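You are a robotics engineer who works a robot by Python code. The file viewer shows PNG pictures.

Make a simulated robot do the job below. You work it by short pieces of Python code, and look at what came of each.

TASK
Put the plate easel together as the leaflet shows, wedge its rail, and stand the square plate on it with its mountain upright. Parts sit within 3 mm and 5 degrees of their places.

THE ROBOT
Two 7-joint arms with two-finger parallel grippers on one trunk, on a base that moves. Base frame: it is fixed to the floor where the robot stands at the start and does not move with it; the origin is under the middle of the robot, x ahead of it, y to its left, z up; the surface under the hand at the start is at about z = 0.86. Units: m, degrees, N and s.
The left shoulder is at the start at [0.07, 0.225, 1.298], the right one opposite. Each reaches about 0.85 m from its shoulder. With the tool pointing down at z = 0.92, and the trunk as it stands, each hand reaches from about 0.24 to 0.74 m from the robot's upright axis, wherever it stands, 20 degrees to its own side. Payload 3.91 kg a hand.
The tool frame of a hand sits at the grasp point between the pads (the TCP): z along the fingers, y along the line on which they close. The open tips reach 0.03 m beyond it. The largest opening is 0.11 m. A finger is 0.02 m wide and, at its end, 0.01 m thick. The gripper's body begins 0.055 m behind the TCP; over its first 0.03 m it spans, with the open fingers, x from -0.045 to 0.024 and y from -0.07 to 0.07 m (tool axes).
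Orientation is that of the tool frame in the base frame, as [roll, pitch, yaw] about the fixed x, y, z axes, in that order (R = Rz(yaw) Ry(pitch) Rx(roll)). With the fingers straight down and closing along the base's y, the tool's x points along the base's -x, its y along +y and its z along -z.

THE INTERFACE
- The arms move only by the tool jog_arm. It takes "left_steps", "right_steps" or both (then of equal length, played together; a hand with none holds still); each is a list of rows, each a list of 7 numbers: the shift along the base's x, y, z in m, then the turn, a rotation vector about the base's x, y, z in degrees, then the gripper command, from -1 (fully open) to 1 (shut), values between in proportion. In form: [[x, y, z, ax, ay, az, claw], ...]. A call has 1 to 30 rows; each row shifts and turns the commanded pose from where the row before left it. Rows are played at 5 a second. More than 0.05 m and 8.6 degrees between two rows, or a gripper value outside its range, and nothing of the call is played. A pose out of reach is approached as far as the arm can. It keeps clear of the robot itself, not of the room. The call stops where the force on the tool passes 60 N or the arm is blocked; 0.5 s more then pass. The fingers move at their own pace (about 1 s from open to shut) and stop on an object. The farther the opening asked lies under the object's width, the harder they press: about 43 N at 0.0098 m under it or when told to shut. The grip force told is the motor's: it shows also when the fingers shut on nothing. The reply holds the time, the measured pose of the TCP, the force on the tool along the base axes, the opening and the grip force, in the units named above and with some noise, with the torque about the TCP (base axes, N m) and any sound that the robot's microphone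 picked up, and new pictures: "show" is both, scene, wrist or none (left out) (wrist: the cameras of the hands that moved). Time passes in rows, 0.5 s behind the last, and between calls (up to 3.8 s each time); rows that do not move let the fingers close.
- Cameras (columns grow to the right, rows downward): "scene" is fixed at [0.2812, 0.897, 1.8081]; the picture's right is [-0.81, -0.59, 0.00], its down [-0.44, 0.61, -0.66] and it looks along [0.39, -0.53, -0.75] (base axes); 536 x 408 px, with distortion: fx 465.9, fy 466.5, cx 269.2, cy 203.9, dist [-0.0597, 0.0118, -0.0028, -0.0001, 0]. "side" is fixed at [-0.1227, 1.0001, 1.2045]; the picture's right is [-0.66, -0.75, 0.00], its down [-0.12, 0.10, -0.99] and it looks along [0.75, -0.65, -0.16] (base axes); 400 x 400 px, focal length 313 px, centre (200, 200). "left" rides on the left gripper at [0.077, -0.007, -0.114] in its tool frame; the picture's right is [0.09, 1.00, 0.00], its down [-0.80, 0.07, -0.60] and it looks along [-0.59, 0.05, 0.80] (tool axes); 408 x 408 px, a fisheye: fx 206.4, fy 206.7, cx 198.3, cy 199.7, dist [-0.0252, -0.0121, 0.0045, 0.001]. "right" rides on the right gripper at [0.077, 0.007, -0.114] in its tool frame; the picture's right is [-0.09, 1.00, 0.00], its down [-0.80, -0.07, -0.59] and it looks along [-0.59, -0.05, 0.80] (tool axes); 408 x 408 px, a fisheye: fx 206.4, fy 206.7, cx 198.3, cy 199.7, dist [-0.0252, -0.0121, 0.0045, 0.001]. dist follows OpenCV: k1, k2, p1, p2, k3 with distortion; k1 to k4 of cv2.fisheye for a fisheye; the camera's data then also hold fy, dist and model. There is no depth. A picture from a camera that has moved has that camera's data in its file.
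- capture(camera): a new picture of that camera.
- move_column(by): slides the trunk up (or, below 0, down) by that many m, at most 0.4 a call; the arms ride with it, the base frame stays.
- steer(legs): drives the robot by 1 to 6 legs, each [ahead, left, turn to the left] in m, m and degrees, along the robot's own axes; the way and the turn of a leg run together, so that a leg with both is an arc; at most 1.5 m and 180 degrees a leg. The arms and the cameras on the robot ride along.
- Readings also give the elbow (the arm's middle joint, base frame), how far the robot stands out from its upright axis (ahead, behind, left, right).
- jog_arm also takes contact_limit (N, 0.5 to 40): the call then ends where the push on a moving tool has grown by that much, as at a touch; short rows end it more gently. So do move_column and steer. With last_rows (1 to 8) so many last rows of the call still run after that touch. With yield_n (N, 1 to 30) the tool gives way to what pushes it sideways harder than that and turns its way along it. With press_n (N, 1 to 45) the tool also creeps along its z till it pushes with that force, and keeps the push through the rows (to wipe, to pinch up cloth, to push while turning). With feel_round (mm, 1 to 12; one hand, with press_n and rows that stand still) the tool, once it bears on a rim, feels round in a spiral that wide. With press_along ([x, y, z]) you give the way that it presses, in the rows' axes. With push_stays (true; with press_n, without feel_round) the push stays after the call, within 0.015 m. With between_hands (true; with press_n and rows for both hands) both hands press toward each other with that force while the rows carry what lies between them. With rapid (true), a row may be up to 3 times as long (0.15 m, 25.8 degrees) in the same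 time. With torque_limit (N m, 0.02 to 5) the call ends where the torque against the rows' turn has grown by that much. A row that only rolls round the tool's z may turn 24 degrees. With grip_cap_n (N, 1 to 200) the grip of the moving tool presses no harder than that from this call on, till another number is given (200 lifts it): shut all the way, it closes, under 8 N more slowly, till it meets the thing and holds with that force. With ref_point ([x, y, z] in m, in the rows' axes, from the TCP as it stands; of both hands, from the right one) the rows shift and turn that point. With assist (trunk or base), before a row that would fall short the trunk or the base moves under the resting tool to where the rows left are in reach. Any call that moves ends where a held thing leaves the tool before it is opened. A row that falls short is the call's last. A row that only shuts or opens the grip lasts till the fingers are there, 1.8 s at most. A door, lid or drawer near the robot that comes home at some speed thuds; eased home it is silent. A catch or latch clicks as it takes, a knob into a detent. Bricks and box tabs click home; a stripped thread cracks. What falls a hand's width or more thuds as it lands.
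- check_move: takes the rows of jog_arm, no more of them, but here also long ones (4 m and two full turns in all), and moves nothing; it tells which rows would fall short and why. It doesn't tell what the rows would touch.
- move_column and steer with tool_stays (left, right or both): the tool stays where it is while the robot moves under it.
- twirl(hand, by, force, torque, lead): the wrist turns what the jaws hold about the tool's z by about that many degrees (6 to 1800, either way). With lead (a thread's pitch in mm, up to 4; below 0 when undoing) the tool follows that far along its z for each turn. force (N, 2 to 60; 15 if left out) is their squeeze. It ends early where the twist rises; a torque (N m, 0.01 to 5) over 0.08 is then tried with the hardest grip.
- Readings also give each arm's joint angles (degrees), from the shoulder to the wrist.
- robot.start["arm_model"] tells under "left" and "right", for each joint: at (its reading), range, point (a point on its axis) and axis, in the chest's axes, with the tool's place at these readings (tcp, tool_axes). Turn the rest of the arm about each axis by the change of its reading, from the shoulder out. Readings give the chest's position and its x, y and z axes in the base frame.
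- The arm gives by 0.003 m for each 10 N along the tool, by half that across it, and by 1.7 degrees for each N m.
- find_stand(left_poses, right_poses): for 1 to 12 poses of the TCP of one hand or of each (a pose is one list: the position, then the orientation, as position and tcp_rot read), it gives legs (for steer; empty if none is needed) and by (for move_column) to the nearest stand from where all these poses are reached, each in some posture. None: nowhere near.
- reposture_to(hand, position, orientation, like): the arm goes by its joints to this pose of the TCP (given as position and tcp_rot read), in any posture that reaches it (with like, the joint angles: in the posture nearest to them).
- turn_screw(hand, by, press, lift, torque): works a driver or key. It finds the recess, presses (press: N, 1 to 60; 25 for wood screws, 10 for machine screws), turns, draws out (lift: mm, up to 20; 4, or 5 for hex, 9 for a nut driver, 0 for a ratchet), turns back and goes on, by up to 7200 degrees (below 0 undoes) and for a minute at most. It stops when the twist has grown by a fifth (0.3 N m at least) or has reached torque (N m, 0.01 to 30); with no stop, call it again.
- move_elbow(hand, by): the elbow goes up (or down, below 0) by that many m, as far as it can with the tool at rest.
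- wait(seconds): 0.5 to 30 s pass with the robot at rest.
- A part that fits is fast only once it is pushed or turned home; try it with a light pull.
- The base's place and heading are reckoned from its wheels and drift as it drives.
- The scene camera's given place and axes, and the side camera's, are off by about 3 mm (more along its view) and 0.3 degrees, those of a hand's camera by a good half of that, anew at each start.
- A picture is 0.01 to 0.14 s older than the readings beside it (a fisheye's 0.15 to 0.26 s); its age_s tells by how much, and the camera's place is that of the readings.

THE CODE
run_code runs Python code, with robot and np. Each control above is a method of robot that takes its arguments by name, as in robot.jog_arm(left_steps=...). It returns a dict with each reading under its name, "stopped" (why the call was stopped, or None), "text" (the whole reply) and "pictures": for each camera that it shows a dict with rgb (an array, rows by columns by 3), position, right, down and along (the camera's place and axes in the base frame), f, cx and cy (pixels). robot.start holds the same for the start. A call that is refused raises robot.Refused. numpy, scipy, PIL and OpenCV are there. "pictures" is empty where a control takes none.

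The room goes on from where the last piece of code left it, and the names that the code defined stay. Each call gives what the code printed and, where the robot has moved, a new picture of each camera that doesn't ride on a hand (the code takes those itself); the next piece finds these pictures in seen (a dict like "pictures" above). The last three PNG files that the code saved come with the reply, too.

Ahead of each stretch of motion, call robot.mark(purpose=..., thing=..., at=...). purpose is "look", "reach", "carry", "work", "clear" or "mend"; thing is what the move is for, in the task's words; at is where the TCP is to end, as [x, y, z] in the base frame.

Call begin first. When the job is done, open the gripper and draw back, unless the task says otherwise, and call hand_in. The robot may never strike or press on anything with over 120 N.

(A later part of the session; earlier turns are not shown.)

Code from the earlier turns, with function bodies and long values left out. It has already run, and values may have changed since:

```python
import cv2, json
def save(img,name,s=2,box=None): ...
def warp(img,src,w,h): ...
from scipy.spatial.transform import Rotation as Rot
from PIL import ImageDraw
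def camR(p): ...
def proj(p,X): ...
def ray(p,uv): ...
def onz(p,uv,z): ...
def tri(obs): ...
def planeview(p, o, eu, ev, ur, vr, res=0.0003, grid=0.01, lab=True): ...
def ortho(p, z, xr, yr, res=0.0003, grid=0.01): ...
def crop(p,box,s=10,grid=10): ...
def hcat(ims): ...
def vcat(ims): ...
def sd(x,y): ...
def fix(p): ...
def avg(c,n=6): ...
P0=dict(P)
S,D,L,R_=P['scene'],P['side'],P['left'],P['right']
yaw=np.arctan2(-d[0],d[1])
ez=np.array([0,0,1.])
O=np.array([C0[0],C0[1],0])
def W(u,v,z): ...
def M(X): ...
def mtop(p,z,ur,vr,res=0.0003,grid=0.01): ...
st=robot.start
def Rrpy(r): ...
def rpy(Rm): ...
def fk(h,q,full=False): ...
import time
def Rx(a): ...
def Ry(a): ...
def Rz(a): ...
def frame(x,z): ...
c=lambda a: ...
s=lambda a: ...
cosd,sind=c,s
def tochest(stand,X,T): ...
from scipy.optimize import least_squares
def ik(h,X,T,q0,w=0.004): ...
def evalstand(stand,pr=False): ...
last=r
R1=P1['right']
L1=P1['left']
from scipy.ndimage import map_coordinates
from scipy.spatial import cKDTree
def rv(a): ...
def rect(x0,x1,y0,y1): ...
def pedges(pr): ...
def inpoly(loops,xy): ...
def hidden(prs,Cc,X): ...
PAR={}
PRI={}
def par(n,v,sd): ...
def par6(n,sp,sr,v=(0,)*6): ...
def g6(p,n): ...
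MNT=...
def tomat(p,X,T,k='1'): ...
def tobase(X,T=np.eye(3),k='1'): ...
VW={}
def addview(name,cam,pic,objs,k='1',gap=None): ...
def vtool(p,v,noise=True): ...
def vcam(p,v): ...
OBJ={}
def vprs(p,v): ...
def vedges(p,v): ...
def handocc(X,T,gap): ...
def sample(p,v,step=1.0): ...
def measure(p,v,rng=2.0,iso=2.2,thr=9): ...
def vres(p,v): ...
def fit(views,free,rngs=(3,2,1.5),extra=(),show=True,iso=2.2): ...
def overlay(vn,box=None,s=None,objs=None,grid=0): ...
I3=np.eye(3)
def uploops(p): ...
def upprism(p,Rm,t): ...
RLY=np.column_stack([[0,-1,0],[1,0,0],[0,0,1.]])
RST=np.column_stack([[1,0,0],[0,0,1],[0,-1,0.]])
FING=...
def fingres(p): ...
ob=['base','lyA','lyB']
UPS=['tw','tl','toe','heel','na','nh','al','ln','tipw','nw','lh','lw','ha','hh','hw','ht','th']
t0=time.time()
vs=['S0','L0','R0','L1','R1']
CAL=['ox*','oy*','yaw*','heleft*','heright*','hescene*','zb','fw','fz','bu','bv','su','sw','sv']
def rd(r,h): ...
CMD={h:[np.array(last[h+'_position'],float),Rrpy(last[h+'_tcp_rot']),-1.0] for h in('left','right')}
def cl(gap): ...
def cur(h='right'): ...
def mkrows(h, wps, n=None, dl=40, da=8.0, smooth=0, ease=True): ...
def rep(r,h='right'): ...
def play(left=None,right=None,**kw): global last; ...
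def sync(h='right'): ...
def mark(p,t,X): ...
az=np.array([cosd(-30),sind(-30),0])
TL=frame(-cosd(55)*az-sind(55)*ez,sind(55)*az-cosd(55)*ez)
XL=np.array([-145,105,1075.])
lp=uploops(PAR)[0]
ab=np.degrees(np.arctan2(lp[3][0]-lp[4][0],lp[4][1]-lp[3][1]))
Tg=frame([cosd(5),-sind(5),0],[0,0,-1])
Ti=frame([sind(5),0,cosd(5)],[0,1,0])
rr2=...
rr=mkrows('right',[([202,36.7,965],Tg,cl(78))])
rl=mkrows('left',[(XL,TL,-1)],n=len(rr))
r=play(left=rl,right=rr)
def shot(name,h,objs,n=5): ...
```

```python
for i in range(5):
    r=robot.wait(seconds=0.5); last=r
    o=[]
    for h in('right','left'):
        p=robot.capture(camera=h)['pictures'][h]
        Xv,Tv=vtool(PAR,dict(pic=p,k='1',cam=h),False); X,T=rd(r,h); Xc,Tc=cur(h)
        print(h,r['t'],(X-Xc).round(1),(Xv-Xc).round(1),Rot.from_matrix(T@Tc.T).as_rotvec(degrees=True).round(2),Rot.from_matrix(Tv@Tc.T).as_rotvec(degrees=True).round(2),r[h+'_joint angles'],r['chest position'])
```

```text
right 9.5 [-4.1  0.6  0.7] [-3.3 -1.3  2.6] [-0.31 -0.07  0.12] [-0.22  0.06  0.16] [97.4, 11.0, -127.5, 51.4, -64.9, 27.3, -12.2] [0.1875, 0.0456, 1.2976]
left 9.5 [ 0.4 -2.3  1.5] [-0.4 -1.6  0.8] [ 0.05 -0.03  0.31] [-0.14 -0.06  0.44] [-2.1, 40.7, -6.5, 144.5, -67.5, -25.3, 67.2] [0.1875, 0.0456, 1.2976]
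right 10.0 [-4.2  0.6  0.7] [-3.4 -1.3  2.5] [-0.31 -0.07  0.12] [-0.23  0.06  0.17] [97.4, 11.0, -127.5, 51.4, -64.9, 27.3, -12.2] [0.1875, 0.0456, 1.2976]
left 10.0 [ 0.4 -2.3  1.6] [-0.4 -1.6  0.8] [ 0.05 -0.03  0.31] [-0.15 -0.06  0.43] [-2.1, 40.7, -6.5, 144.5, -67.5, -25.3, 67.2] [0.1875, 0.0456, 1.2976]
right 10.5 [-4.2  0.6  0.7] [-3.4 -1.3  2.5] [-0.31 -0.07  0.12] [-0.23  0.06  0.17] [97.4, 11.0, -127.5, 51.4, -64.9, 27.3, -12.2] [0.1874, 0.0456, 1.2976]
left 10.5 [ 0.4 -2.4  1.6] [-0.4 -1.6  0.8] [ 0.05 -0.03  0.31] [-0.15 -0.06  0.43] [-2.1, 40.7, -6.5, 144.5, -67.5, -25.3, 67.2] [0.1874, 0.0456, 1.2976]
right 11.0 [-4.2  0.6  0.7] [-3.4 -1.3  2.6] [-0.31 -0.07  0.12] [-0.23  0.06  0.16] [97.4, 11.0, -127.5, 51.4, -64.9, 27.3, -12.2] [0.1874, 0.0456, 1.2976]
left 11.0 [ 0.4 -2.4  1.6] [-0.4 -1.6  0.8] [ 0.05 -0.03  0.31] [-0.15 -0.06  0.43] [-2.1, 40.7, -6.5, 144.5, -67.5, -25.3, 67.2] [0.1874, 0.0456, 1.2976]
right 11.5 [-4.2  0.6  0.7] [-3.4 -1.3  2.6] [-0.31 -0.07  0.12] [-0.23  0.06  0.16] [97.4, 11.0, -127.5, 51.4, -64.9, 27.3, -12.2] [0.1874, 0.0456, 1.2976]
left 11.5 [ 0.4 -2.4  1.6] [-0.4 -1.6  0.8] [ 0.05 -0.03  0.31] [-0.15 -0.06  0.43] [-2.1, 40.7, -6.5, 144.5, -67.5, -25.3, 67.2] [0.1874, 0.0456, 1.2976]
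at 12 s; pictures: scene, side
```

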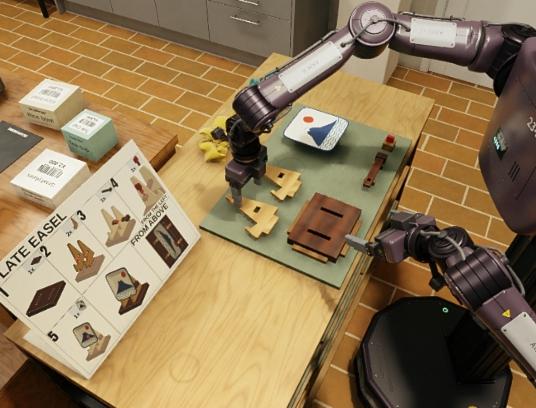

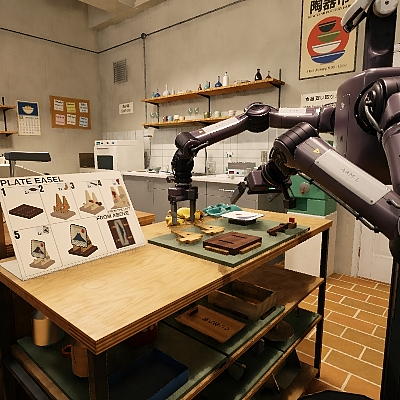

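```python
def loosen(vn,sp=1.2,sr=0.1):
    for i in range(6): PRI['n%s%d'%(vn,i)]=(0,sp if i<3 else sr)
_add=addview
def addview(name,cam,pic,objs,k='1',gap=None):
    _add(name,cam,pic,objs,k,gap)
    if cam in MNT: loosen(name); VW[name]['cmd']=(CMD[cam][0].copy(),CMD[cam][1].copy()); VW[name]['r']=last
for vn in VW:
    if VW[vn]['cam'] in MNT: loosen(vn)
R2=shot('R2','right',['lyA','lyB']); L2=shot('L2','left',['base','lyA','lyB'])
fit(['R2','L2'],['nR2*','nL2*'],rngs=(5,4,2))
vs=['S0','L0','R0','L1','R1','R2','L2']
fit(vs,CAL+['zu','lA*','lB*']+UPS+['n%s*'%v for v in vs],rngs=(2,1.5,1.5),extra=[fingres])
def where(vn):
    v=VW[vn]; X,T=vtool(PAR,v); Xc,Tc=tomat(PAR,*v['cmd']); Xr,Tr_=rd(v['r'],v['cam'])
    print(vn,'seen',X.round(1),'-cmd',(X-Xc).round(1),Rot.from_matrix(T@Tc.T).as_rotvec(degrees=True).round(2),'-read',(X-Xr).round(1),Rot.from_matrix(T@Tr_.T).as_rotvec(degrees=True).round(2)); return X,T
where('R2');where('L2'); print(uploops(PAR))
overlay('R2').save('a.png'); overlay('L2').save('b.png'); crop(R2,(130,150,270,235),10).save('c.png')
```

```text
{'R2': (738, 0.18, 3.95, -0.21, -1.63, 0.14, -0.0, 0.06), 'L2': (813, 0.11, -1.98, 0.44, -1.39, 0.06, -0.05, -0.0)}
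heleft0 -0.74±0.26; heleft1 1.78±0.30; heleft2 -0.15±0.86; heleft3 -0.00±0.08; heleft4 0.00±0.09; heleft5 -0.09±0.08; heright0 -0.79±0.30; heright1 2.50±0.29; heright2 0.27±0.88; heright3 -0.01±0.08; heright4 0.07±0.10; heright5 0.11±0.09; hescene0 -1.03±2.71; hescene1 -2.98±2.23; hescene2 2.04±2.75; hescene3 0.13±0.12; hescene4 0.11±0.14; hescene5 0.25±0.14; ox0 595.91±1.09; oy0 225.47±0.99; yaw0 8.23±0.13; ox1 591.79±0.69; oy1 231.61±0.67; yaw1 8.94±0.11; zb 898.60±0.94; bu 65.13±0.14; bv 85.10±0.17; su 30.51±0.41; sw 5.30±0.07; sv 40.00±0.10; zu 892.65±1.00; th 9.09±0.19; tw 30.39±0.33; tl 17.27±0.49; toe -54.33±0.75; heel 59.28±0.37; al 18.17±0.26; ln 124.13±0.55; tipw 14.24±0.25; lh 11.73±0.47; lw 8.84±0.97; ha 26.04±0.61; hh 45.00±0.25; hw 10.42±0.46; ht 6.16±0.13; lA0 129.67±0.48; lA1 63.26±0.43; lA2 -0.02±0.26; lB0 130.55±0.48; lB1 -75.27±0.43; lB2 0.07±0.29; fw 9.61±0.10; fz 27.61±0.86
{'S0': (636, 0.1), 'L0': (640, 0.2, 0.11, -0.1, 1.12, 0.02, -0.03, -0.01), 'R0': (483, 0.1, 0.02, 0.45, 0.13, 0.01, 0.0, -0.03), 'L1': (714, 0.1, 1.14, -0.47, 0.59, -0.03, 0.02, -0.01), 'R1': (1063, 0.13, -1.13, 0.63, -1.28, 0.01, 0.01, 0.0), 'R2': (832, 0.11, 1.33, -0.06, -1.34, 0.08, -0.0, 0.03), 'L2': (830, 0.1, -1.32, -0.07, -0.08, -0.01, -0.03, -0.0)}
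R2 seen [200.8  35.2 966.3] -cmd [-2.1 -1.4  1.3] [-0.15  0.06  0.19] -read [ 2.1 -1.9  0.6] [0.16 0.13 0.07]
L2 seen [-145.9  103.  1075.7] -cmd [-1.7 -1.6  0.7] [-0.16 -0.09  0.43] -read [-2.2  0.7 -0.9] [-0.21 -0.07  0.12]
[array([[-30.39130341, -17.27303894],
       [ 30.39130341, -17.27303894],
       [ 30.39130341,   0.        ],
       [ 59.28258916,   0.        ],
       [ 40.21294052, 135.85970539],
       [ 26.68654955, 140.29982492],
       [-12.0279525 ,  22.35987126],
       [-34.95084291,  29.88444848],
       [-31.29176774,  41.03146401],
       [-39.68653937,  43.78709849],
       [-54.33367418,   0.        ],
       [-30.39130341,   0.        ]]), array([[15.61770787, 38.84112517],
       [36.45332697, 38.84112517],
       [36.45332697, 51.16326145],
       [15.61770787, 51.16326145]])]
at 12 s; pictures: a.png, b.png, c.png
```

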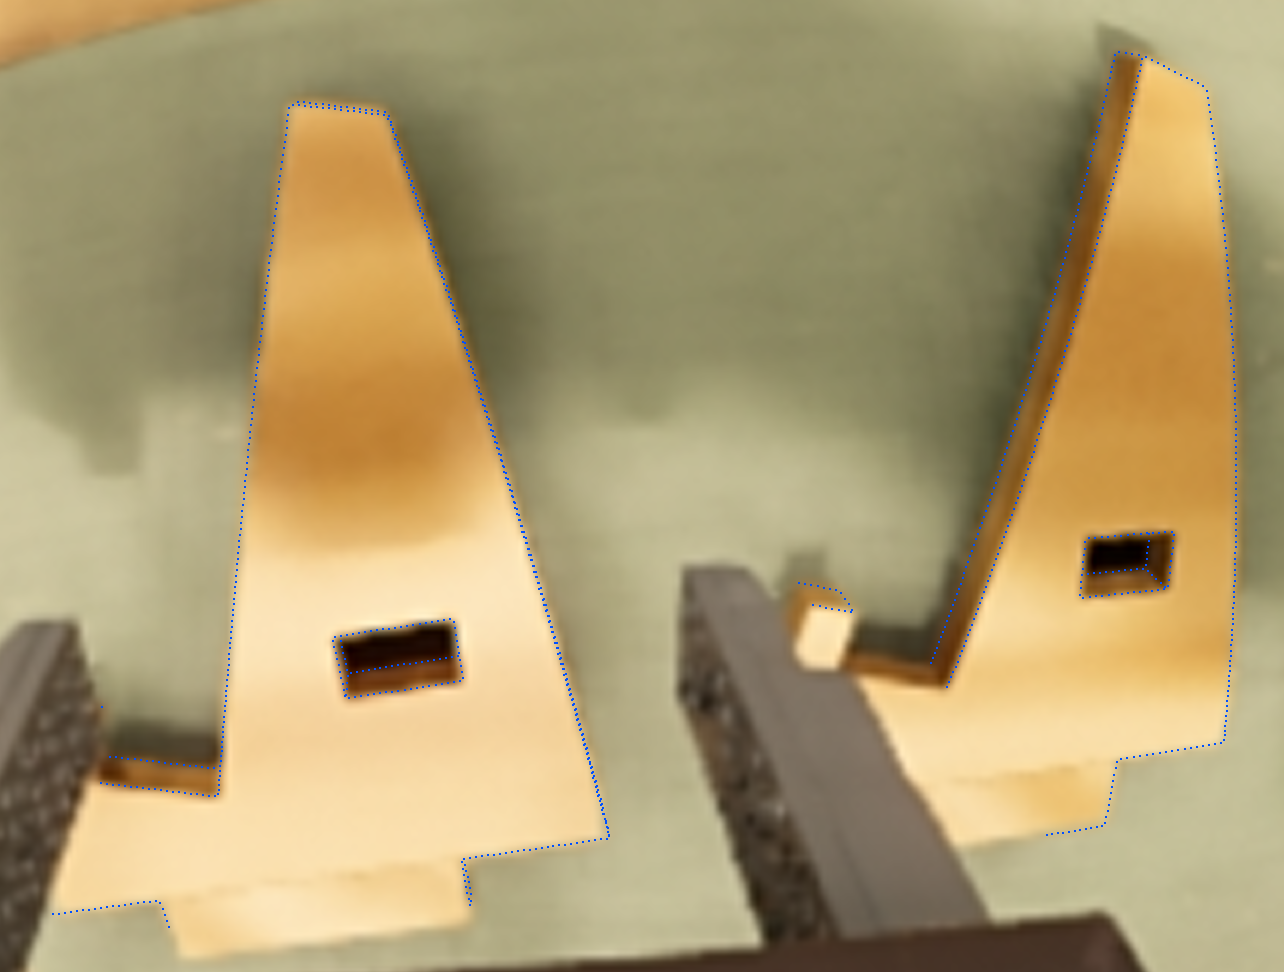

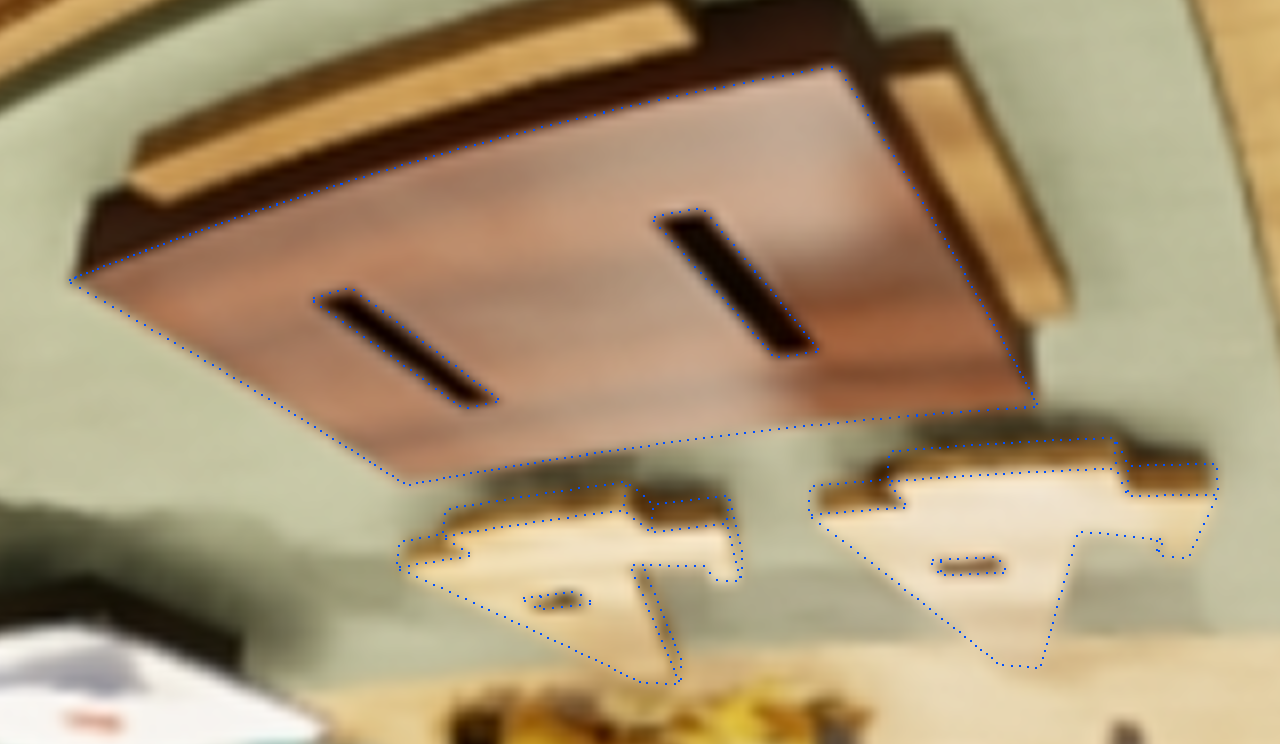

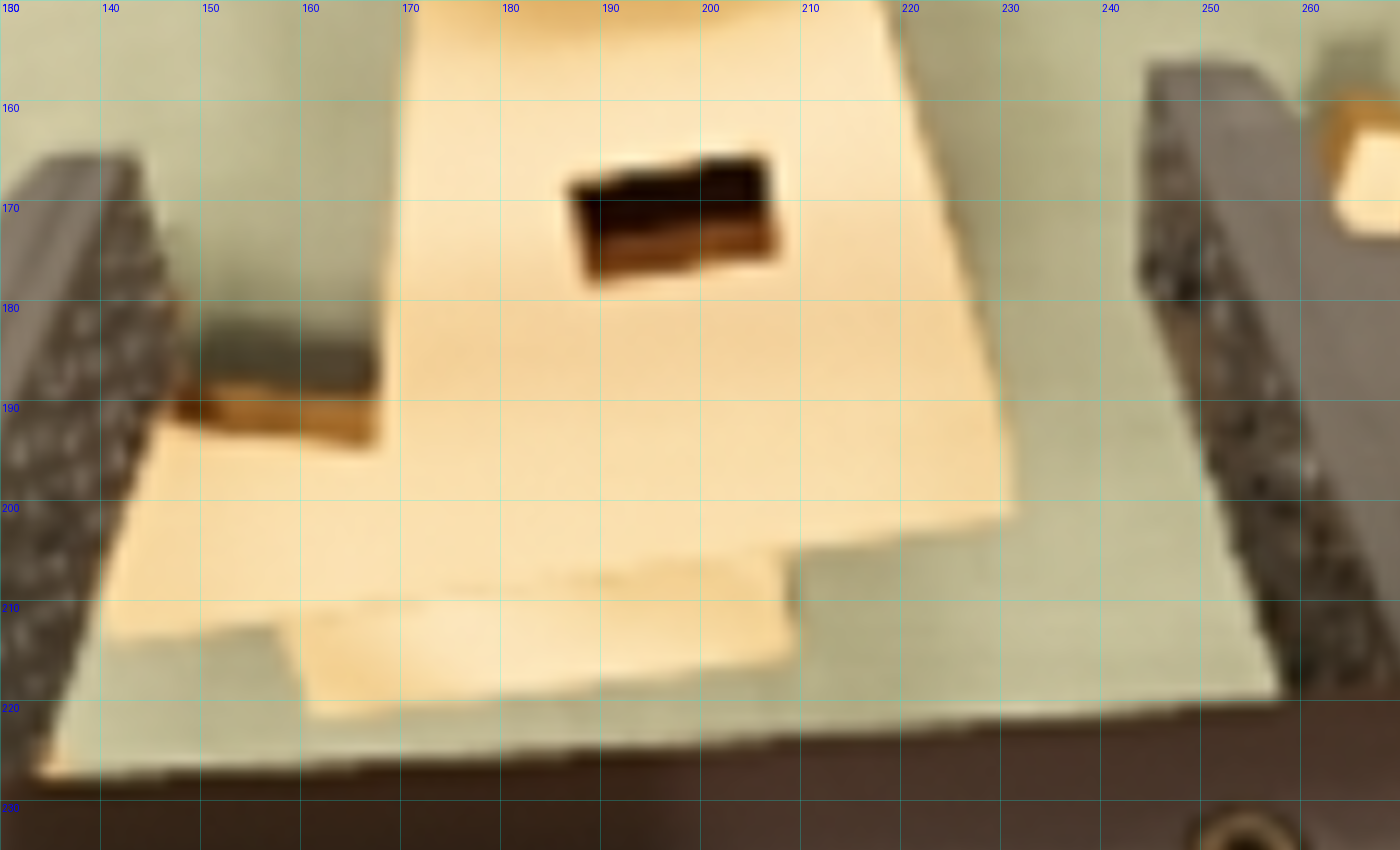

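```python
def handocc(X,T,gap):
    g=gap/2
    return [([rect(-45,23.5,-74,74)],-100,-55.5,T,X),([rect(-11,11,g-.2,g+13)],-55,29,T,X),([rect(-11,11,-g-13,-g+.2)],-55,29,T,X),([rect(-13,13,g+5,g+21)],-55,6,T,X),([rect(-13,13,-g-21,-g-5)],-55,6,T,X)]
def setcmd(X,T,h='right'): CMD[h][0],CMD[h][1]=tobase(X,T)
setcmd(*vtool(PAR,VW['R2']))
Tg=frame([cosd(5.1),-sind(5.1),0],[0,0,-1])
def still(g,n=1): return [[0,0,0,0,0,0,g]]*n
mark('reach','first upright',[201.7,36.1,905.5])
r=play(right=mkrows('right',[([201.7,36.1,905.5],Tg,cl(66))],n=4))
R3=shot('R3','right',['lyA','lyB'])
fit(['R3'],['nR3*'],rngs=(5,3,1.5)); where('R3')
overlay('R3',(0,0,408,260),3).save('a.png')
```

```text
right t 13.3 stop: None X [201.4  39.4 906.7] dX [-0.3  3.3  1.2] dR [ 0.19 -0.12 -0.14] F [ 0.1 -0.3  0. ] Tq [-0.02  0.    0.02] gap 0.065 0.1 q [88.1, 8.1, -125.4, 41.9, -62.6, 24.1, -15.4] chest 1.2991
   right joints allow a turn about the tool's z of [220.0, -170.0]

{'R3': (666, 0.11, 2.16, -0.33, -0.49, 0.12, 0.01, 0.02)}
R3 seen [202.5  37.9 907. ] -cmd [0.8 1.8 1.5] [ 0.31 -0.08 -0.19] -read [ 1.1 -1.5  0.3] [ 0.12  0.04 -0.05]
at 13 s; pictures: scene, side, a.png
```

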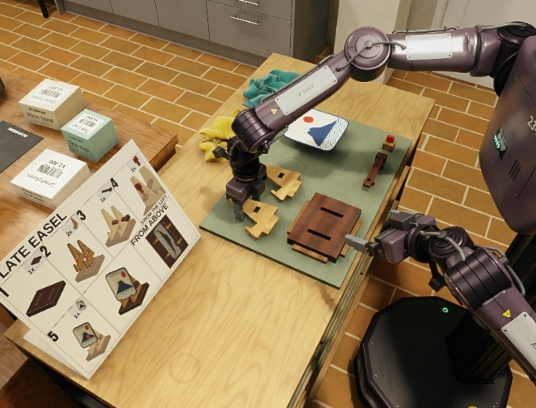

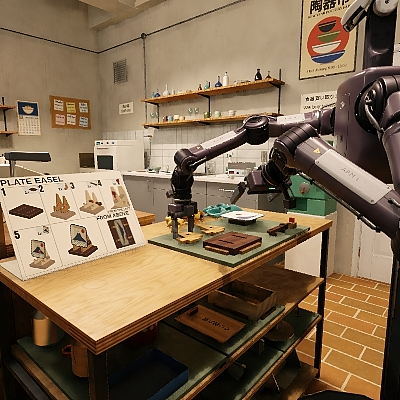

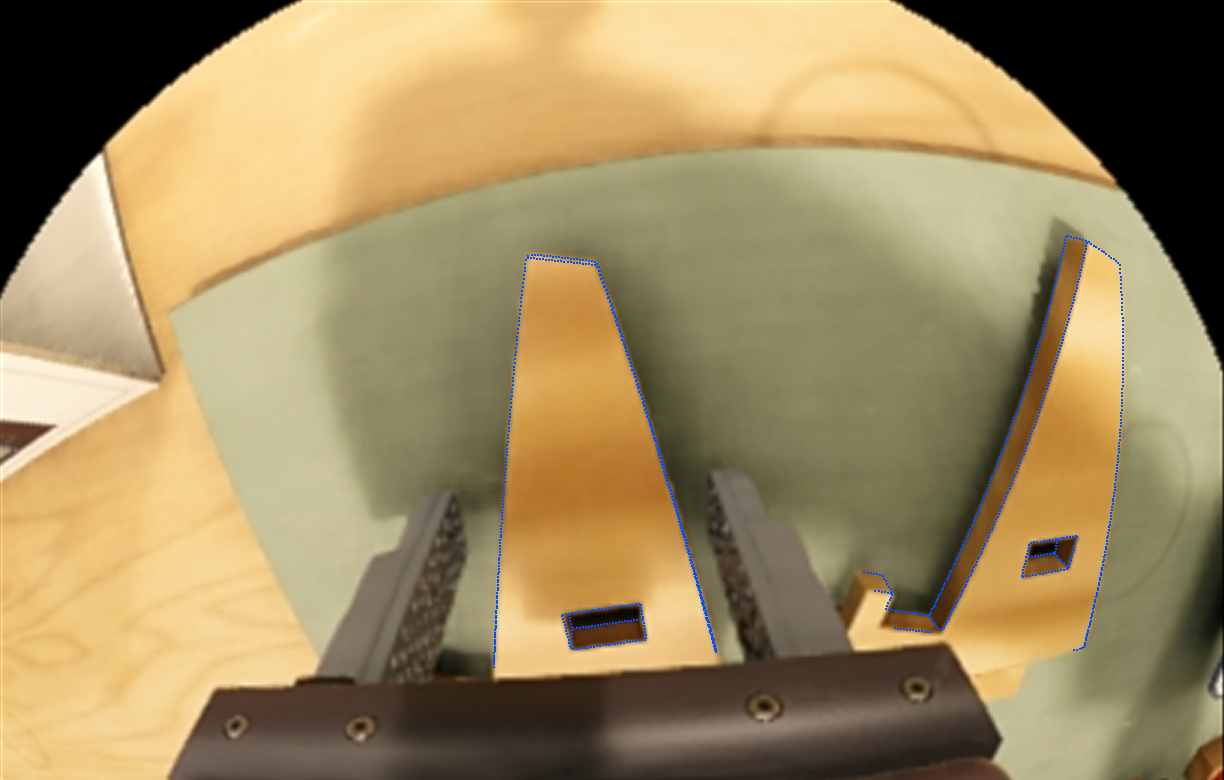

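```python
setcmd(*vtool(PAR,VW['R3']))
r=play(right=mkrows('right',[([202.3,36.1,906],Tg,cl(56))],n=1)+still(1,1))
def heldobj(n,X,T):
    # pose in the tool frame, with 6 free corrections
    par6(n,4,4); HELD[n]=(np.array(X),np.array(T))
HELD={}
def held(p,n):
    X,T=HELD[n]; d=g6(p,n); Rd=rv(d[3:]); return Rd@X+d[:3],Rd@T
def heldw(p,n,v):
    vv=v if v['cam']=='right' else VW[v['with']]
    Xt,Tt=vtool(p,vv); X,T=held(p,n); return Tt@T,Xt+Tt@X
def lying(k): return Rz(PAR['l%s2'%k])@RLY,np.array([PAR['l%s0'%k],PAR['l%s1'%k],PAR['zu']-PAR['th']/2])
Xc,Tc=cur(); Ru,tu=lying('A'); heldobj('gA',Tc.T@(tu-Xc),Tc.T@Ru)
OBJ['hA']=lambda p,v:upprism(p,*heldw(p,'gA',v))
R4=shot('R4','right',['hA','lyB'])
fit(['R4'],['nR4*','gA*'],rngs=(6,4,2,1.5)); where('R4')
overlay('R4',(0,0,408,260),3).save('a.png')
```

```text
right t 14.3 stop: None X [200.7  36.9 905.7] dX [-1.6  0.8 -0.3] dR [ 0.1  -0.01 -0.14] F [-0.4  0.4  2.2] Tq [ 0.02  0.05 -0.01] gap 0.0485 42.8 q [87.9, 8.4, -125.4, 42.0, -62.5, 24.0, -15.6] chest 1.2991
   right joints allow a turn about the tool's z of [220.0, -170.0]
gA0 0.48±0.49; gA1 -0.66±0.38; gA2 -0.33±0.71; gA3 -0.10±1.54; gA4 0.21±0.81; gA5 -0.42±0.15
{'R4': (677, 0.1, -0.09, -1.21, -0.05, 0.04, 0.04, 0.06)}
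R4 seen [201.8  35.3 905. ] -cmd [-0.5 -0.8 -1. ] [ 0.1   0.02 -0.19] -read [ 1.1 -1.6 -0.7] [ 0.    0.02 -0.04]
at 14 s; pictures: scene, side, a.png
```

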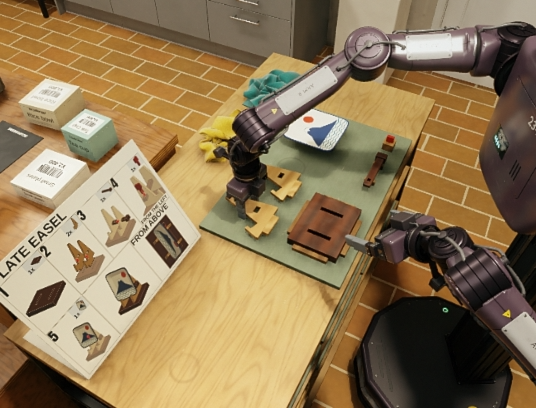

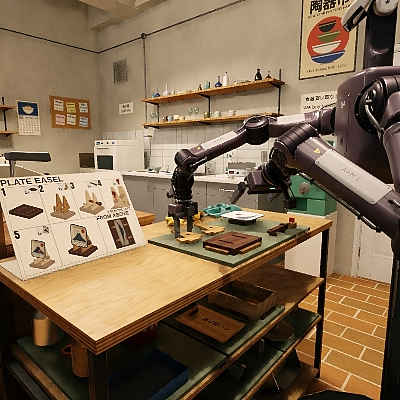

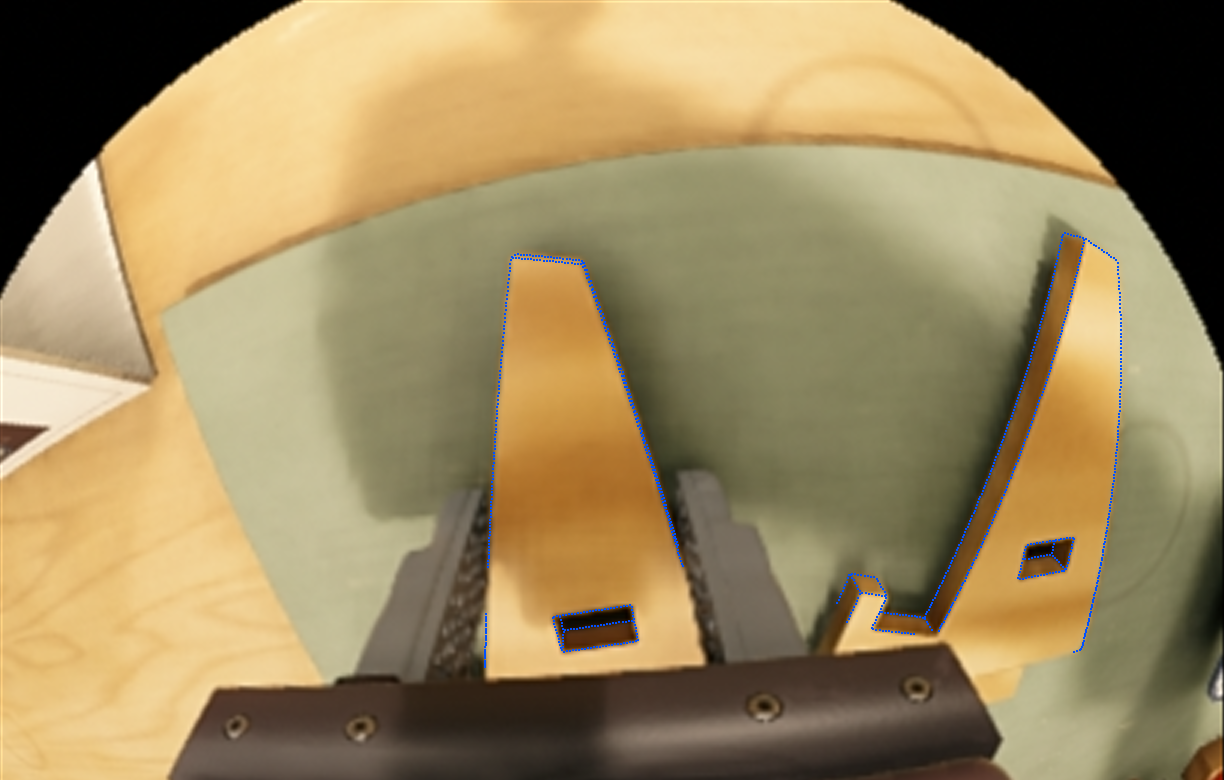

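```python
setcmd(*vtool(PAR,VW['R4']))
def toolfor(n,Rw,tw):
    X,T=held(PAR,n); Tt=Rw@T.T; return np.array(tw)-Tt@X,Tt
def sweep(rows,n=None,pts=None):
    X,T=CMD['right'][:2]; out=[]
    for w in rows:
        X=X+w[:3]; T=rv(w[3:6])@T; Xm,Tm=tomat(PAR,X,T)
        Xh,Th=held(PAR,n); Pw=(pts@Th.T+Xh)@Tm.T+Xm; k=Pw[:,2].argmin()
        B=np.array([[x,y,z] for x in(-45,24) for y in(-70,70) for z in(-55,-100)])@Tm.T+Xm
        print(Xm.round(0),'low',Pw[k].round(0),'body',B[B[:,2].argmin()].round(0))
UP=pedges(upprism(PAR,I3,np.zeros(3))[0])[0]
Xh,Th=toolfor('gA',RST,[0,40,PAR['zb']+PAR['tl']+10])
Xc,Tc=cur()
rr=mkrows('right',[(Xc+[0,0,65],Tc,1),(Xh+[0,0,20],Th,1),(Xh,Th,1)],smooth=2)
sweep(rr,'gA',UP); ck=robot.check_move(right_steps=rr)['text']; print(ck)
assert 'every row' in ck
mark('carry','first upright',Xh-[0,0,27])
r=play(right=rr+still(1,1))
R5=shot('R5','right',['hA']); L5=shot('L5','left',['base','hA']); VW['L5']['with']='R5'
overlay('R5',(0,0,408,260),3).save('a.png'); overlay('L5').save('b.png')
```

```text
[202.  35. 924.] low [112.  93. 901.] body [219. -37. 979.]
[200.  35. 956.] low [129.   3. 932.] body [ 149.  -32. 1009.]
[193.  35. 972.] low [125.   0. 943.] body [ 143.  -37. 1019.]
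[182.  34. 975.] low [119.  -3. 939.] body [ 134.  -45. 1014.]
[171.  33. 979.] low [114.  -6. 935.] body [ 127.  -52. 1007.]
[160.  32. 982.] low [109.  -7. 931.] body [ 121.  -58. 1000.]
[149.  31. 985.] low [105.  -7. 927.] body [116. -62. 993.]
[138.  31. 988.] low [102.  -6. 924.] body [112. -66. 987.]
[127.  30. 991.] low [ 69.  11. 921.] body [109. -68. 981.]
[116.  29. 994.] low [ 65.  12. 919.] body [106. -69. 975.]
[105.  28. 997.] low [ 61.  13. 917.] body [104. -68. 970.]
[  93.   27. 1000.] low [ 57.  16. 916.] body [103. -66. 966.]
[  82.   26. 1003.] low [ 53.  19. 916.] body [102. -63. 963.]
[  71.   26. 1006.] low [ 49.  23. 917.] body [100. -59. 962.]
[  60.   25. 1009.] low [ 45.  28. 918.] body [ 99. -53. 961.]
[  49.   24. 1012.] low [ 41.  33. 921.] body [ 98. -47. 962.]
[  38.   23. 1015.] low [ 36.  39. 924.] body [ 96. -40. 963.]
[  30.   23. 1007.] low [ 32.  43. 917.] body [ 94. -34. 955.]
[ 28.  22. 998.] low [-30.  35. 909.] body [ 93. -33. 947.]
every row is in reach
right t 19.3 stop: None X [ 27.   23.3 997.8] dX [-0.8  0.9 -0.2] dR [ 0.22 -0.2  -0.36] F [ 0.1 -0.  -0.4] Tq [-0.01  0.02  0.  ] gap 0.0485 42.5 q [65.6, 59.3, -121.3, 104.2, 40.3, 21.2, -109.9] chest 1.2963
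   right joints allow a turn about the tool's z of [300.0, -70.0]
at 19 s; pictures: scene, side, a.png, b.png
```

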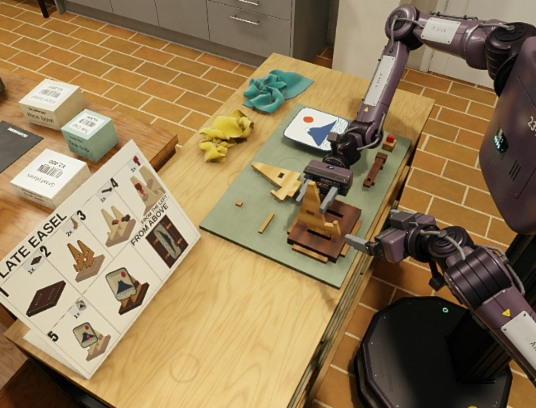

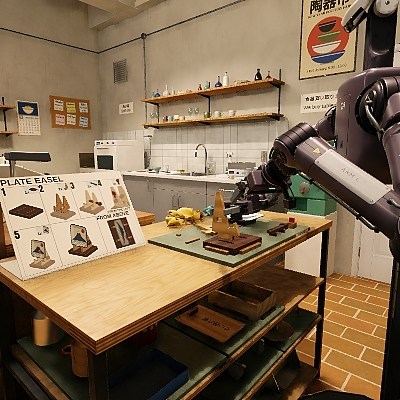

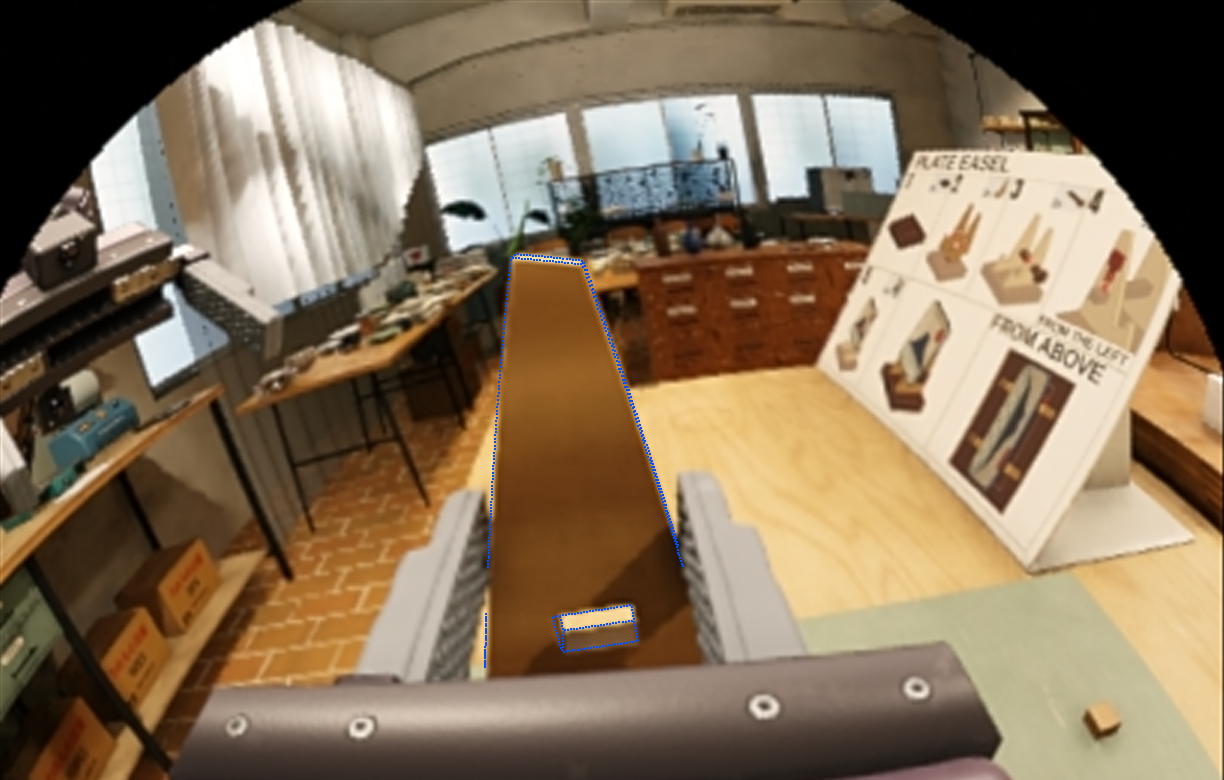

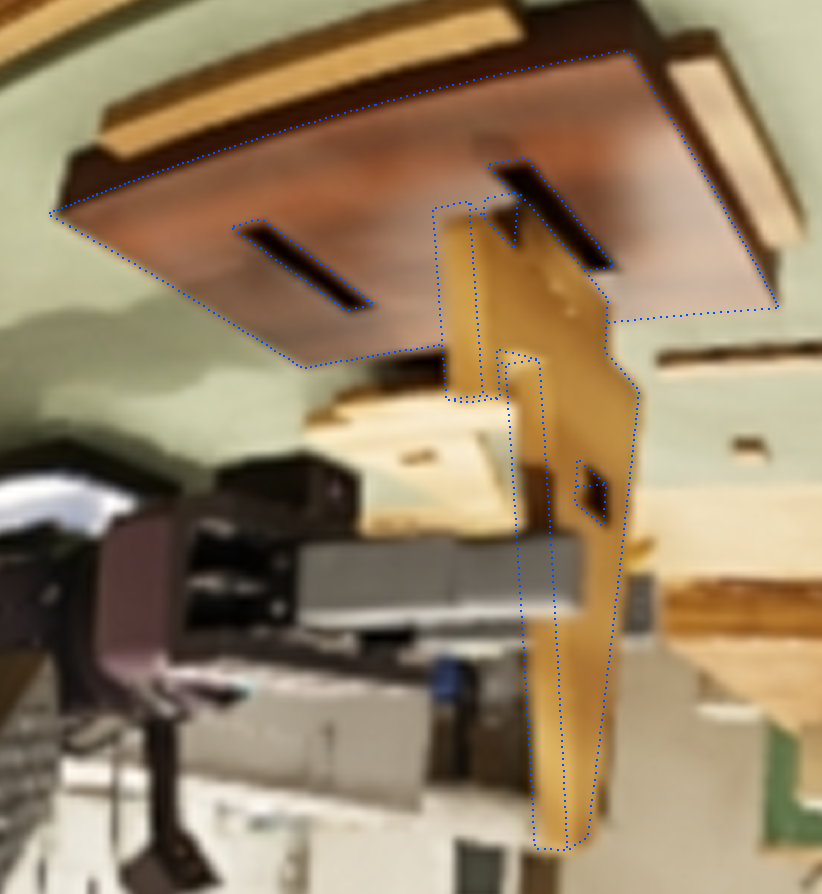

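```python
OBJ['rh']=lambda p,v:handocc(*vtool(p,VW[v['with']]),VW[v['with']]['gap'])
def readprior(vn,sp=1.2,sr=0.1,bias=(0,0,0)):
    def f(p):
        v=VW[vn]; h=v['cam']; X,T=vtool(p,v); Xr,Tr_=tomat(p,v['r'][h+'_position'],Rrpy(v['r'][h+'_tcp_rot']))
        return np.r_[(X-Xr-bias)/sp,Rot.from_matrix(T@Tr_.T).as_rotvec(degrees=True)/sr]
    return f
VW['L5']['objs']=['base','hA','~rh']
S5=shot('S5','scene',['base','hA','~rh']); VW['S5']['with']='R5'
for i in range(6): PAR['nL5%d'%i]=PAR['nL2%d'%i]
fit(['L5','R5','S5'],['nL5*','nR5*'],rngs=(3,2),extra=[readprior('R5')])
fit(['L5','R5','S5'],['nL5*','nR5*','gA*','th'],rngs=(2,1.5,1.2),extra=[readprior('R5')])
where('R5')
def partpose(n,vn,Rref):
    Rw,tw=heldw(PAR,n,VW[vn]); print('part at',tw.round(2),'tilt',Rot.from_matrix(Rw@Rref.T).as_rotvec(degrees=True).round(2)); return Rw,tw
Rw,tw=partpose('gA','R5',RST); print('tenon bottom',tw+Rw@[0,-PAR['tl'],0])
hcat([overlay('L5',(170,60,235,180),9),overlay('S5',(280,170,345,262),9)]).save('a.png'); crop(L5,(175,62,230,112),20,0).rotate(180).save('b.png')
```

```text
{'L5': (793, 0.1, -1.25, 0.0, -0.32, -0.03, 0.02, -0.03), 'R5': (177, 0.6, 0.32, 1.08, 0.59, -0.01, -0.05, 0.05), 'S5': (451, 0.1)}
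th 9.97±0.22; gA0 0.76±0.39; gA1 -0.21±0.15; gA2 -0.53±0.48; gA3 -0.26±0.25; gA4 -0.59±0.21; gA5 -0.96±0.12
{'L5': (784, 0.1, -1.19, 0.09, -0.35, -0.06, 0.04, -0.03), 'R5': (178, 0.31, 0.0, 1.15, -0.17, 0.02, -0.06, 0.04), 'S5': (419, 0.1)}
R5 seen [ 27.2  22.5 998.7] -cmd [-0.5  0.1  0.7] [ 0.21 -0.14 -0.4 ] -read [ 0.3 -0.8  0.9] [-0.01  0.05 -0.04]
part at [  0.96  39.36 926.34] tilt [-0.6  -0.68 -0.49]
tenon bottom [  1.16463475  39.17203006 909.07108015]
at 19 s; pictures: a.png, b.png
```

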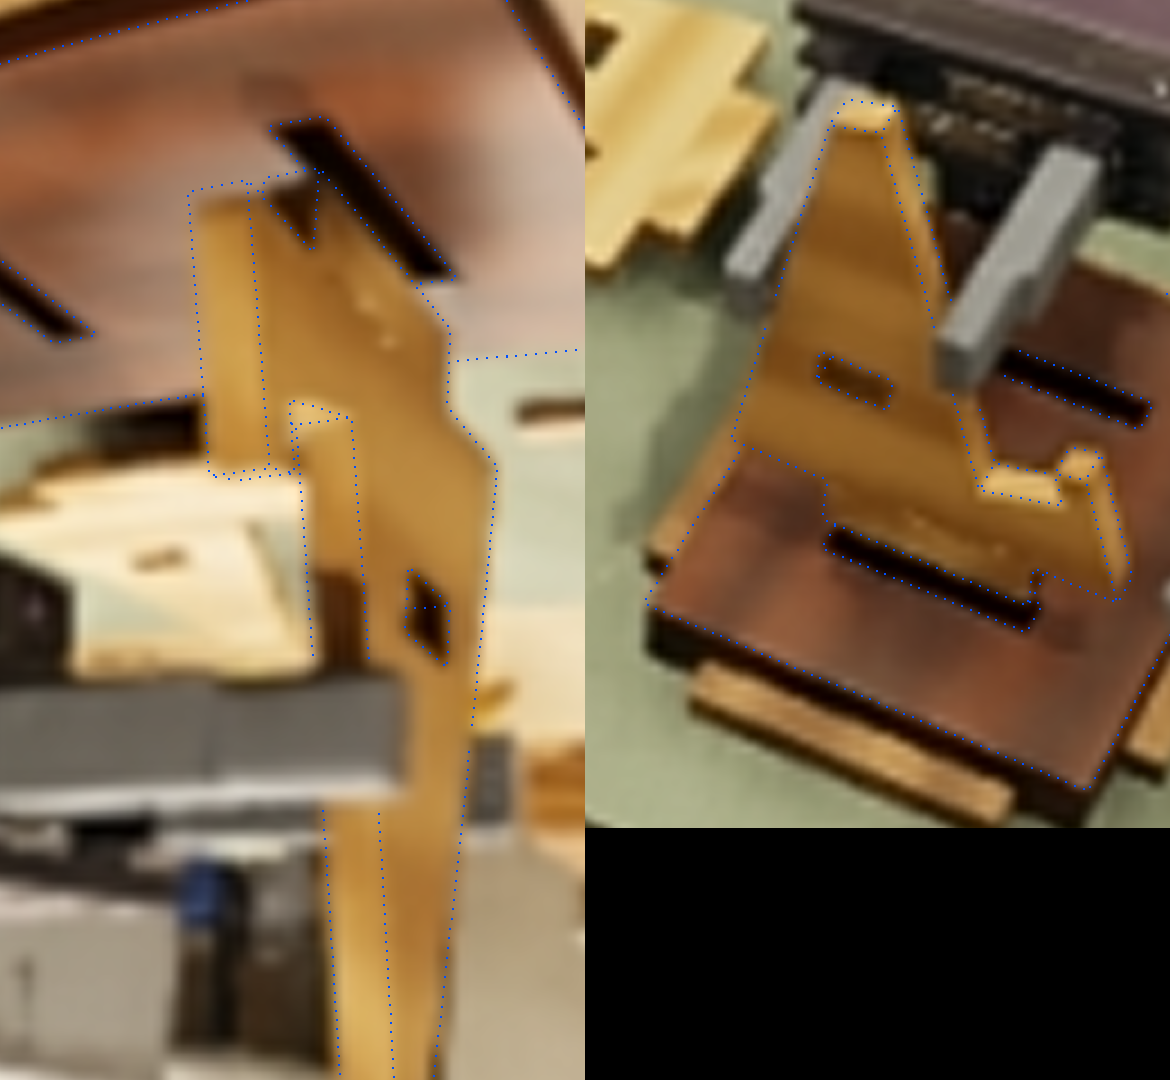

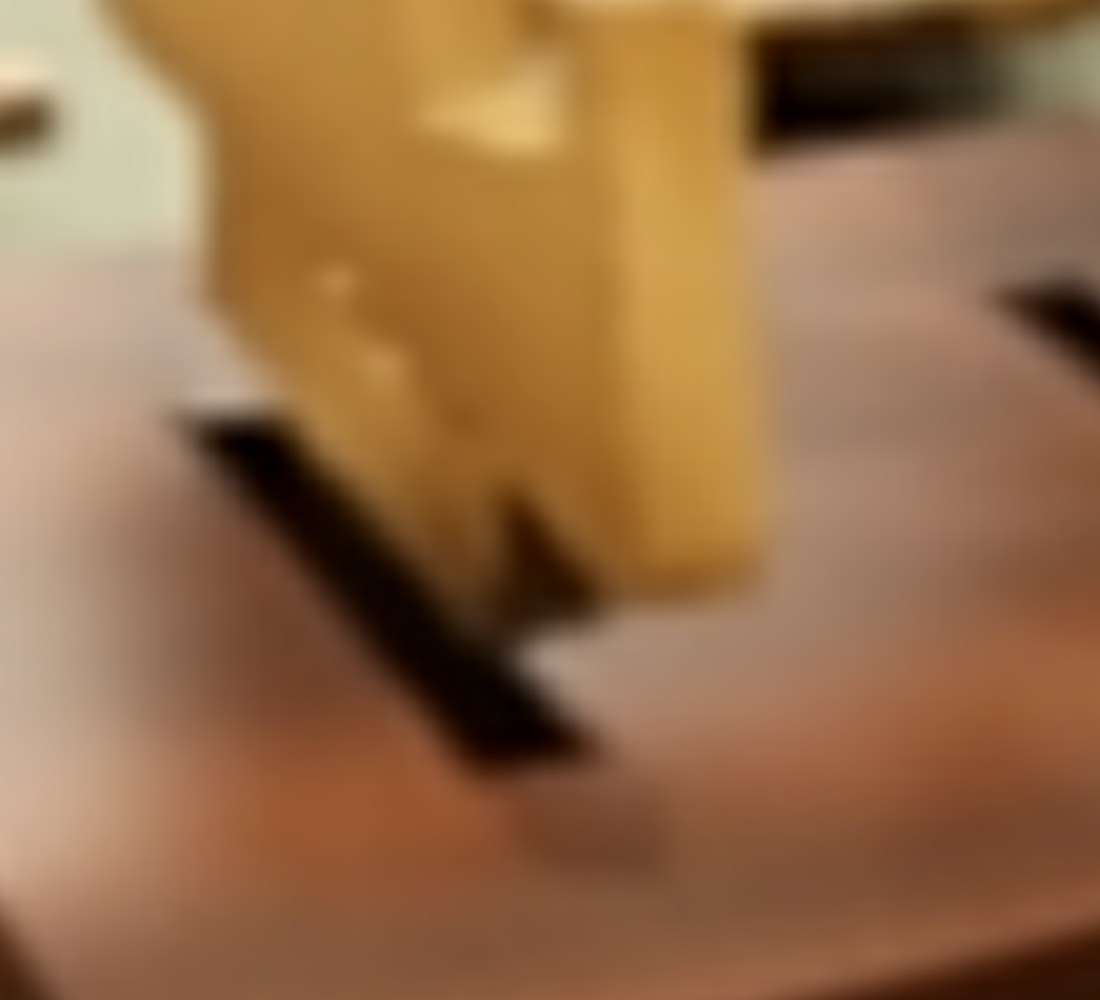

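```python
def setgamma(g):
    for v in VW.values():
        v['img']=cv2.GaussianBlur((255*(v['pic']['rgb']/255.)**g).astype(np.float32),(0,0),0.4)
vs=['S0','L0','R0','L1','R1','R2','L2','R3','L5','R5','S5']
PS=dict(PAR)
for g in (1.0,2.2):
    PAR.update(PS); setgamma(g)
    fit(vs,CAL+['zu','lA*','lB*','gA*']+UPS+['n%s*'%v for v in vs],rngs=(1.5,1.2),extra=[fingres]+[readprior(v) for v in('R2','L2','R3','R5')])
    Rw,tw=partpose('gA','R5',RST); print('tenon bottom',tw+Rw@[0,-PAR['tl'],0]); where('R5')
```

```text
heleft0 -0.68±0.24; heleft1 1.71±0.28; heleft2 -0.38±0.64; heleft3 0.01±0.08; heleft4 -0.01±0.08; heleft5 -0.15±0.07; heright0 -0.69±0.28; heright1 2.66±0.26; heright2 0.13±0.62; heright3 0.06±0.07; heright4 0.04±0.10; heright5 0.10±0.08; hescene0 -1.43±2.55; hescene1 -4.60±2.01; hescene2 0.40±2.47; hescene3 0.12±0.11; hescene4 0.11±0.12; hescene5 0.30±0.13; ox0 595.58±1.04; oy0 225.23±0.97; yaw0 8.26±0.13; ox1 591.67±0.47; oy1 231.87±0.43; yaw1 8.97±0.10; zb 899.10±0.57; bu 65.02±0.12; bv 84.96±0.14; su 30.39±0.40; sw 5.16±0.07; sv 39.95±0.09; zu 893.26±0.60; th 9.37±0.09; tw 30.32±0.31; tl 16.26±0.25; toe -54.05±0.70; heel 59.16±0.34; al 18.16±0.22; ln 124.17±0.37; tipw 14.22±0.17; lh 11.72±0.32; lw 9.02±0.80; ha 25.90±0.40; hh 44.83±0.23; hw 10.29±0.16; ht 6.33±0.08; lA0 129.19±0.43; lA1 63.23±0.41; lA2 -0.03±0.23; lB0 130.00±0.44; lB1 -75.08±0.40; lB2 -0.00±0.25; fw 9.60±0.10; fz 27.43±0.61; gA0 0.97±0.52; gA1 -0.15±0.47; gA2 -0.43±0.69; gA3 -0.13±0.27; gA4 -0.49±0.23; gA5 -0.95±0.26
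{'S0': (625, 0.09), 'L0': (664, 0.19, 0.17, -0.31, 0.77, 0.02, -0.03, -0.03), 'R0': (492, 0.1, 0.01, 0.86, 0.26, 0.03, 0.01, -0.02), 'L1': (720, 0.1, 1.15, -0.64, 0.37, -0.02, 0.02, -0.03), 'R1': (1011, 0.17, -1.39, 1.05, -1.75, 0.04, 0.03, 0.02), 'R2': (900, 0.12, 0.38, 0.41, -1.15, 0.02, -0.06, 0.01), 'L2': (839, 0.1, -0.65, -0.16, 0.24, 0.07, 0.0, -0.04), 'R3': (667, 0.1, 1.22, 0.23, -0.27, 0.04, -0.01, 0.02), 'L5': (789, 0.1, -0.6, -0.05, -0.29, -0.03, 0.03, -0.03), 'R5': (185, 0.35, -0.06, 1.43, -0.41, 0.02, -0.06, 0.04), 'S5': (445, 0.1)}
part at [  1.02  39.54 926.34] tilt [-0.5  -0.67 -0.39]
tenon bottom [  1.20874451  39.39347545 910.0809244 ]
R5 seen [ 27.2  22.5 998.5] -cmd [-0.6  0.4  0.5] [ 0.21 -0.14 -0.4 ] -read [ 0.2 -0.5  0.7] [-0.01  0.06 -0.04]
heleft0 -0.49±0.24; heleft1 1.70±0.27; heleft2 -0.15±0.65; heleft3 -0.04±0.08; heleft4 -0.09±0.08; heleft5 -0.09±0.07; heright0 -0.62±0.28; heright1 2.57±0.26; heright2 0.31±0.62; heright3 0.02±0.07; heright4 0.01±0.09; heright5 0.10±0.08; hescene0 -0.32±2.55; hescene1 -3.94±2.00; hescene2 0.38±2.54; hescene3 0.13±0.11; hescene4 0.09±0.12; hescene5 0.23±0.13; ox0 596.21±1.04; oy0 225.79±0.97; yaw0 8.19±0.13; ox1 592.07±0.47; oy1 231.84±0.43; yaw1 8.93±0.10; zb 899.23±0.56; bu 64.82±0.12; bv 84.75±0.14; su 30.93±0.25; sw 6.03±0.06; sv 39.91±0.09; zu 893.60±0.60; th 9.36±0.10; tw 30.09±0.29; tl 16.17±0.23; toe -53.57±0.65; heel 58.80±0.32; al 17.94±0.21; ln 124.11±0.35; tipw 13.91±0.16; lh 11.86±0.33; lw 8.75±0.78; ha 25.58±0.37; hh 44.64±0.22; hw 10.57±0.15; ht 6.57±0.07; lA0 129.15±0.41; lA1 63.24±0.39; lA2 -0.18±0.23; lB0 129.94±0.43; lB1 -74.86±0.37; lB2 -0.12±0.24; fw 9.59±0.10; fz 27.54±0.62; gA0 1.20±0.62; gA1 0.00±0.47; gA2 -0.63±0.78; gA3 0.18±0.27; gA4 -0.03±0.21; gA5 -0.37±0.25
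{'S0': (604, 0.09), 'L0': (676, 0.18, 0.18, -0.02, 0.14, 0.03, -0.05, -0.0), 'R0': (495, 0.1, -0.14, 0.48, 0.47, 0.04, 0.0, -0.02), 'L1': (719, 0.1, 1.33, -0.57, 0.63, -0.05, 0.03, -0.02), 'R1': (1005, 0.11, -1.27, 0.82, -2.38, 0.04, -0.01, 0.04), 'R2': (893, 0.12, 0.23, 0.48, -1.21, -0.0, -0.07, 0.0), 'L2': (847, 0.1, -0.92, -0.21, 0.15, 0.09, -0.02, -0.05), 'R3': (654, 0.11, 0.98, 0.24, -0.19, 0.03, -0.02, 0.02), 'L5': (828, 0.1, -1.03, -0.04, -0.21, 0.02, -0.02, -0.01), 'R5': (177, 0.2, 0.66, 1.47, -0.03, 0.02, -0.06, 0.04), 'S5': (369, 0.1)}
part at [6.7000e-01 3.9960e+01 9.2735e+02] tilt [-0.01 -0.09 -0.09]
tenon bottom [6.90881330e-01 3.99558502e+01 9.11180359e+02]
R5 seen [ 27.6  22.7 998.8] -cmd [0.1 0.4 0.9] [ 0.2  -0.14 -0.4 ] -read [ 0.9 -0.4  1. ] [-0.02  0.06 -0.04]
at 19 s; pictures: none, as the robot has not moved
```

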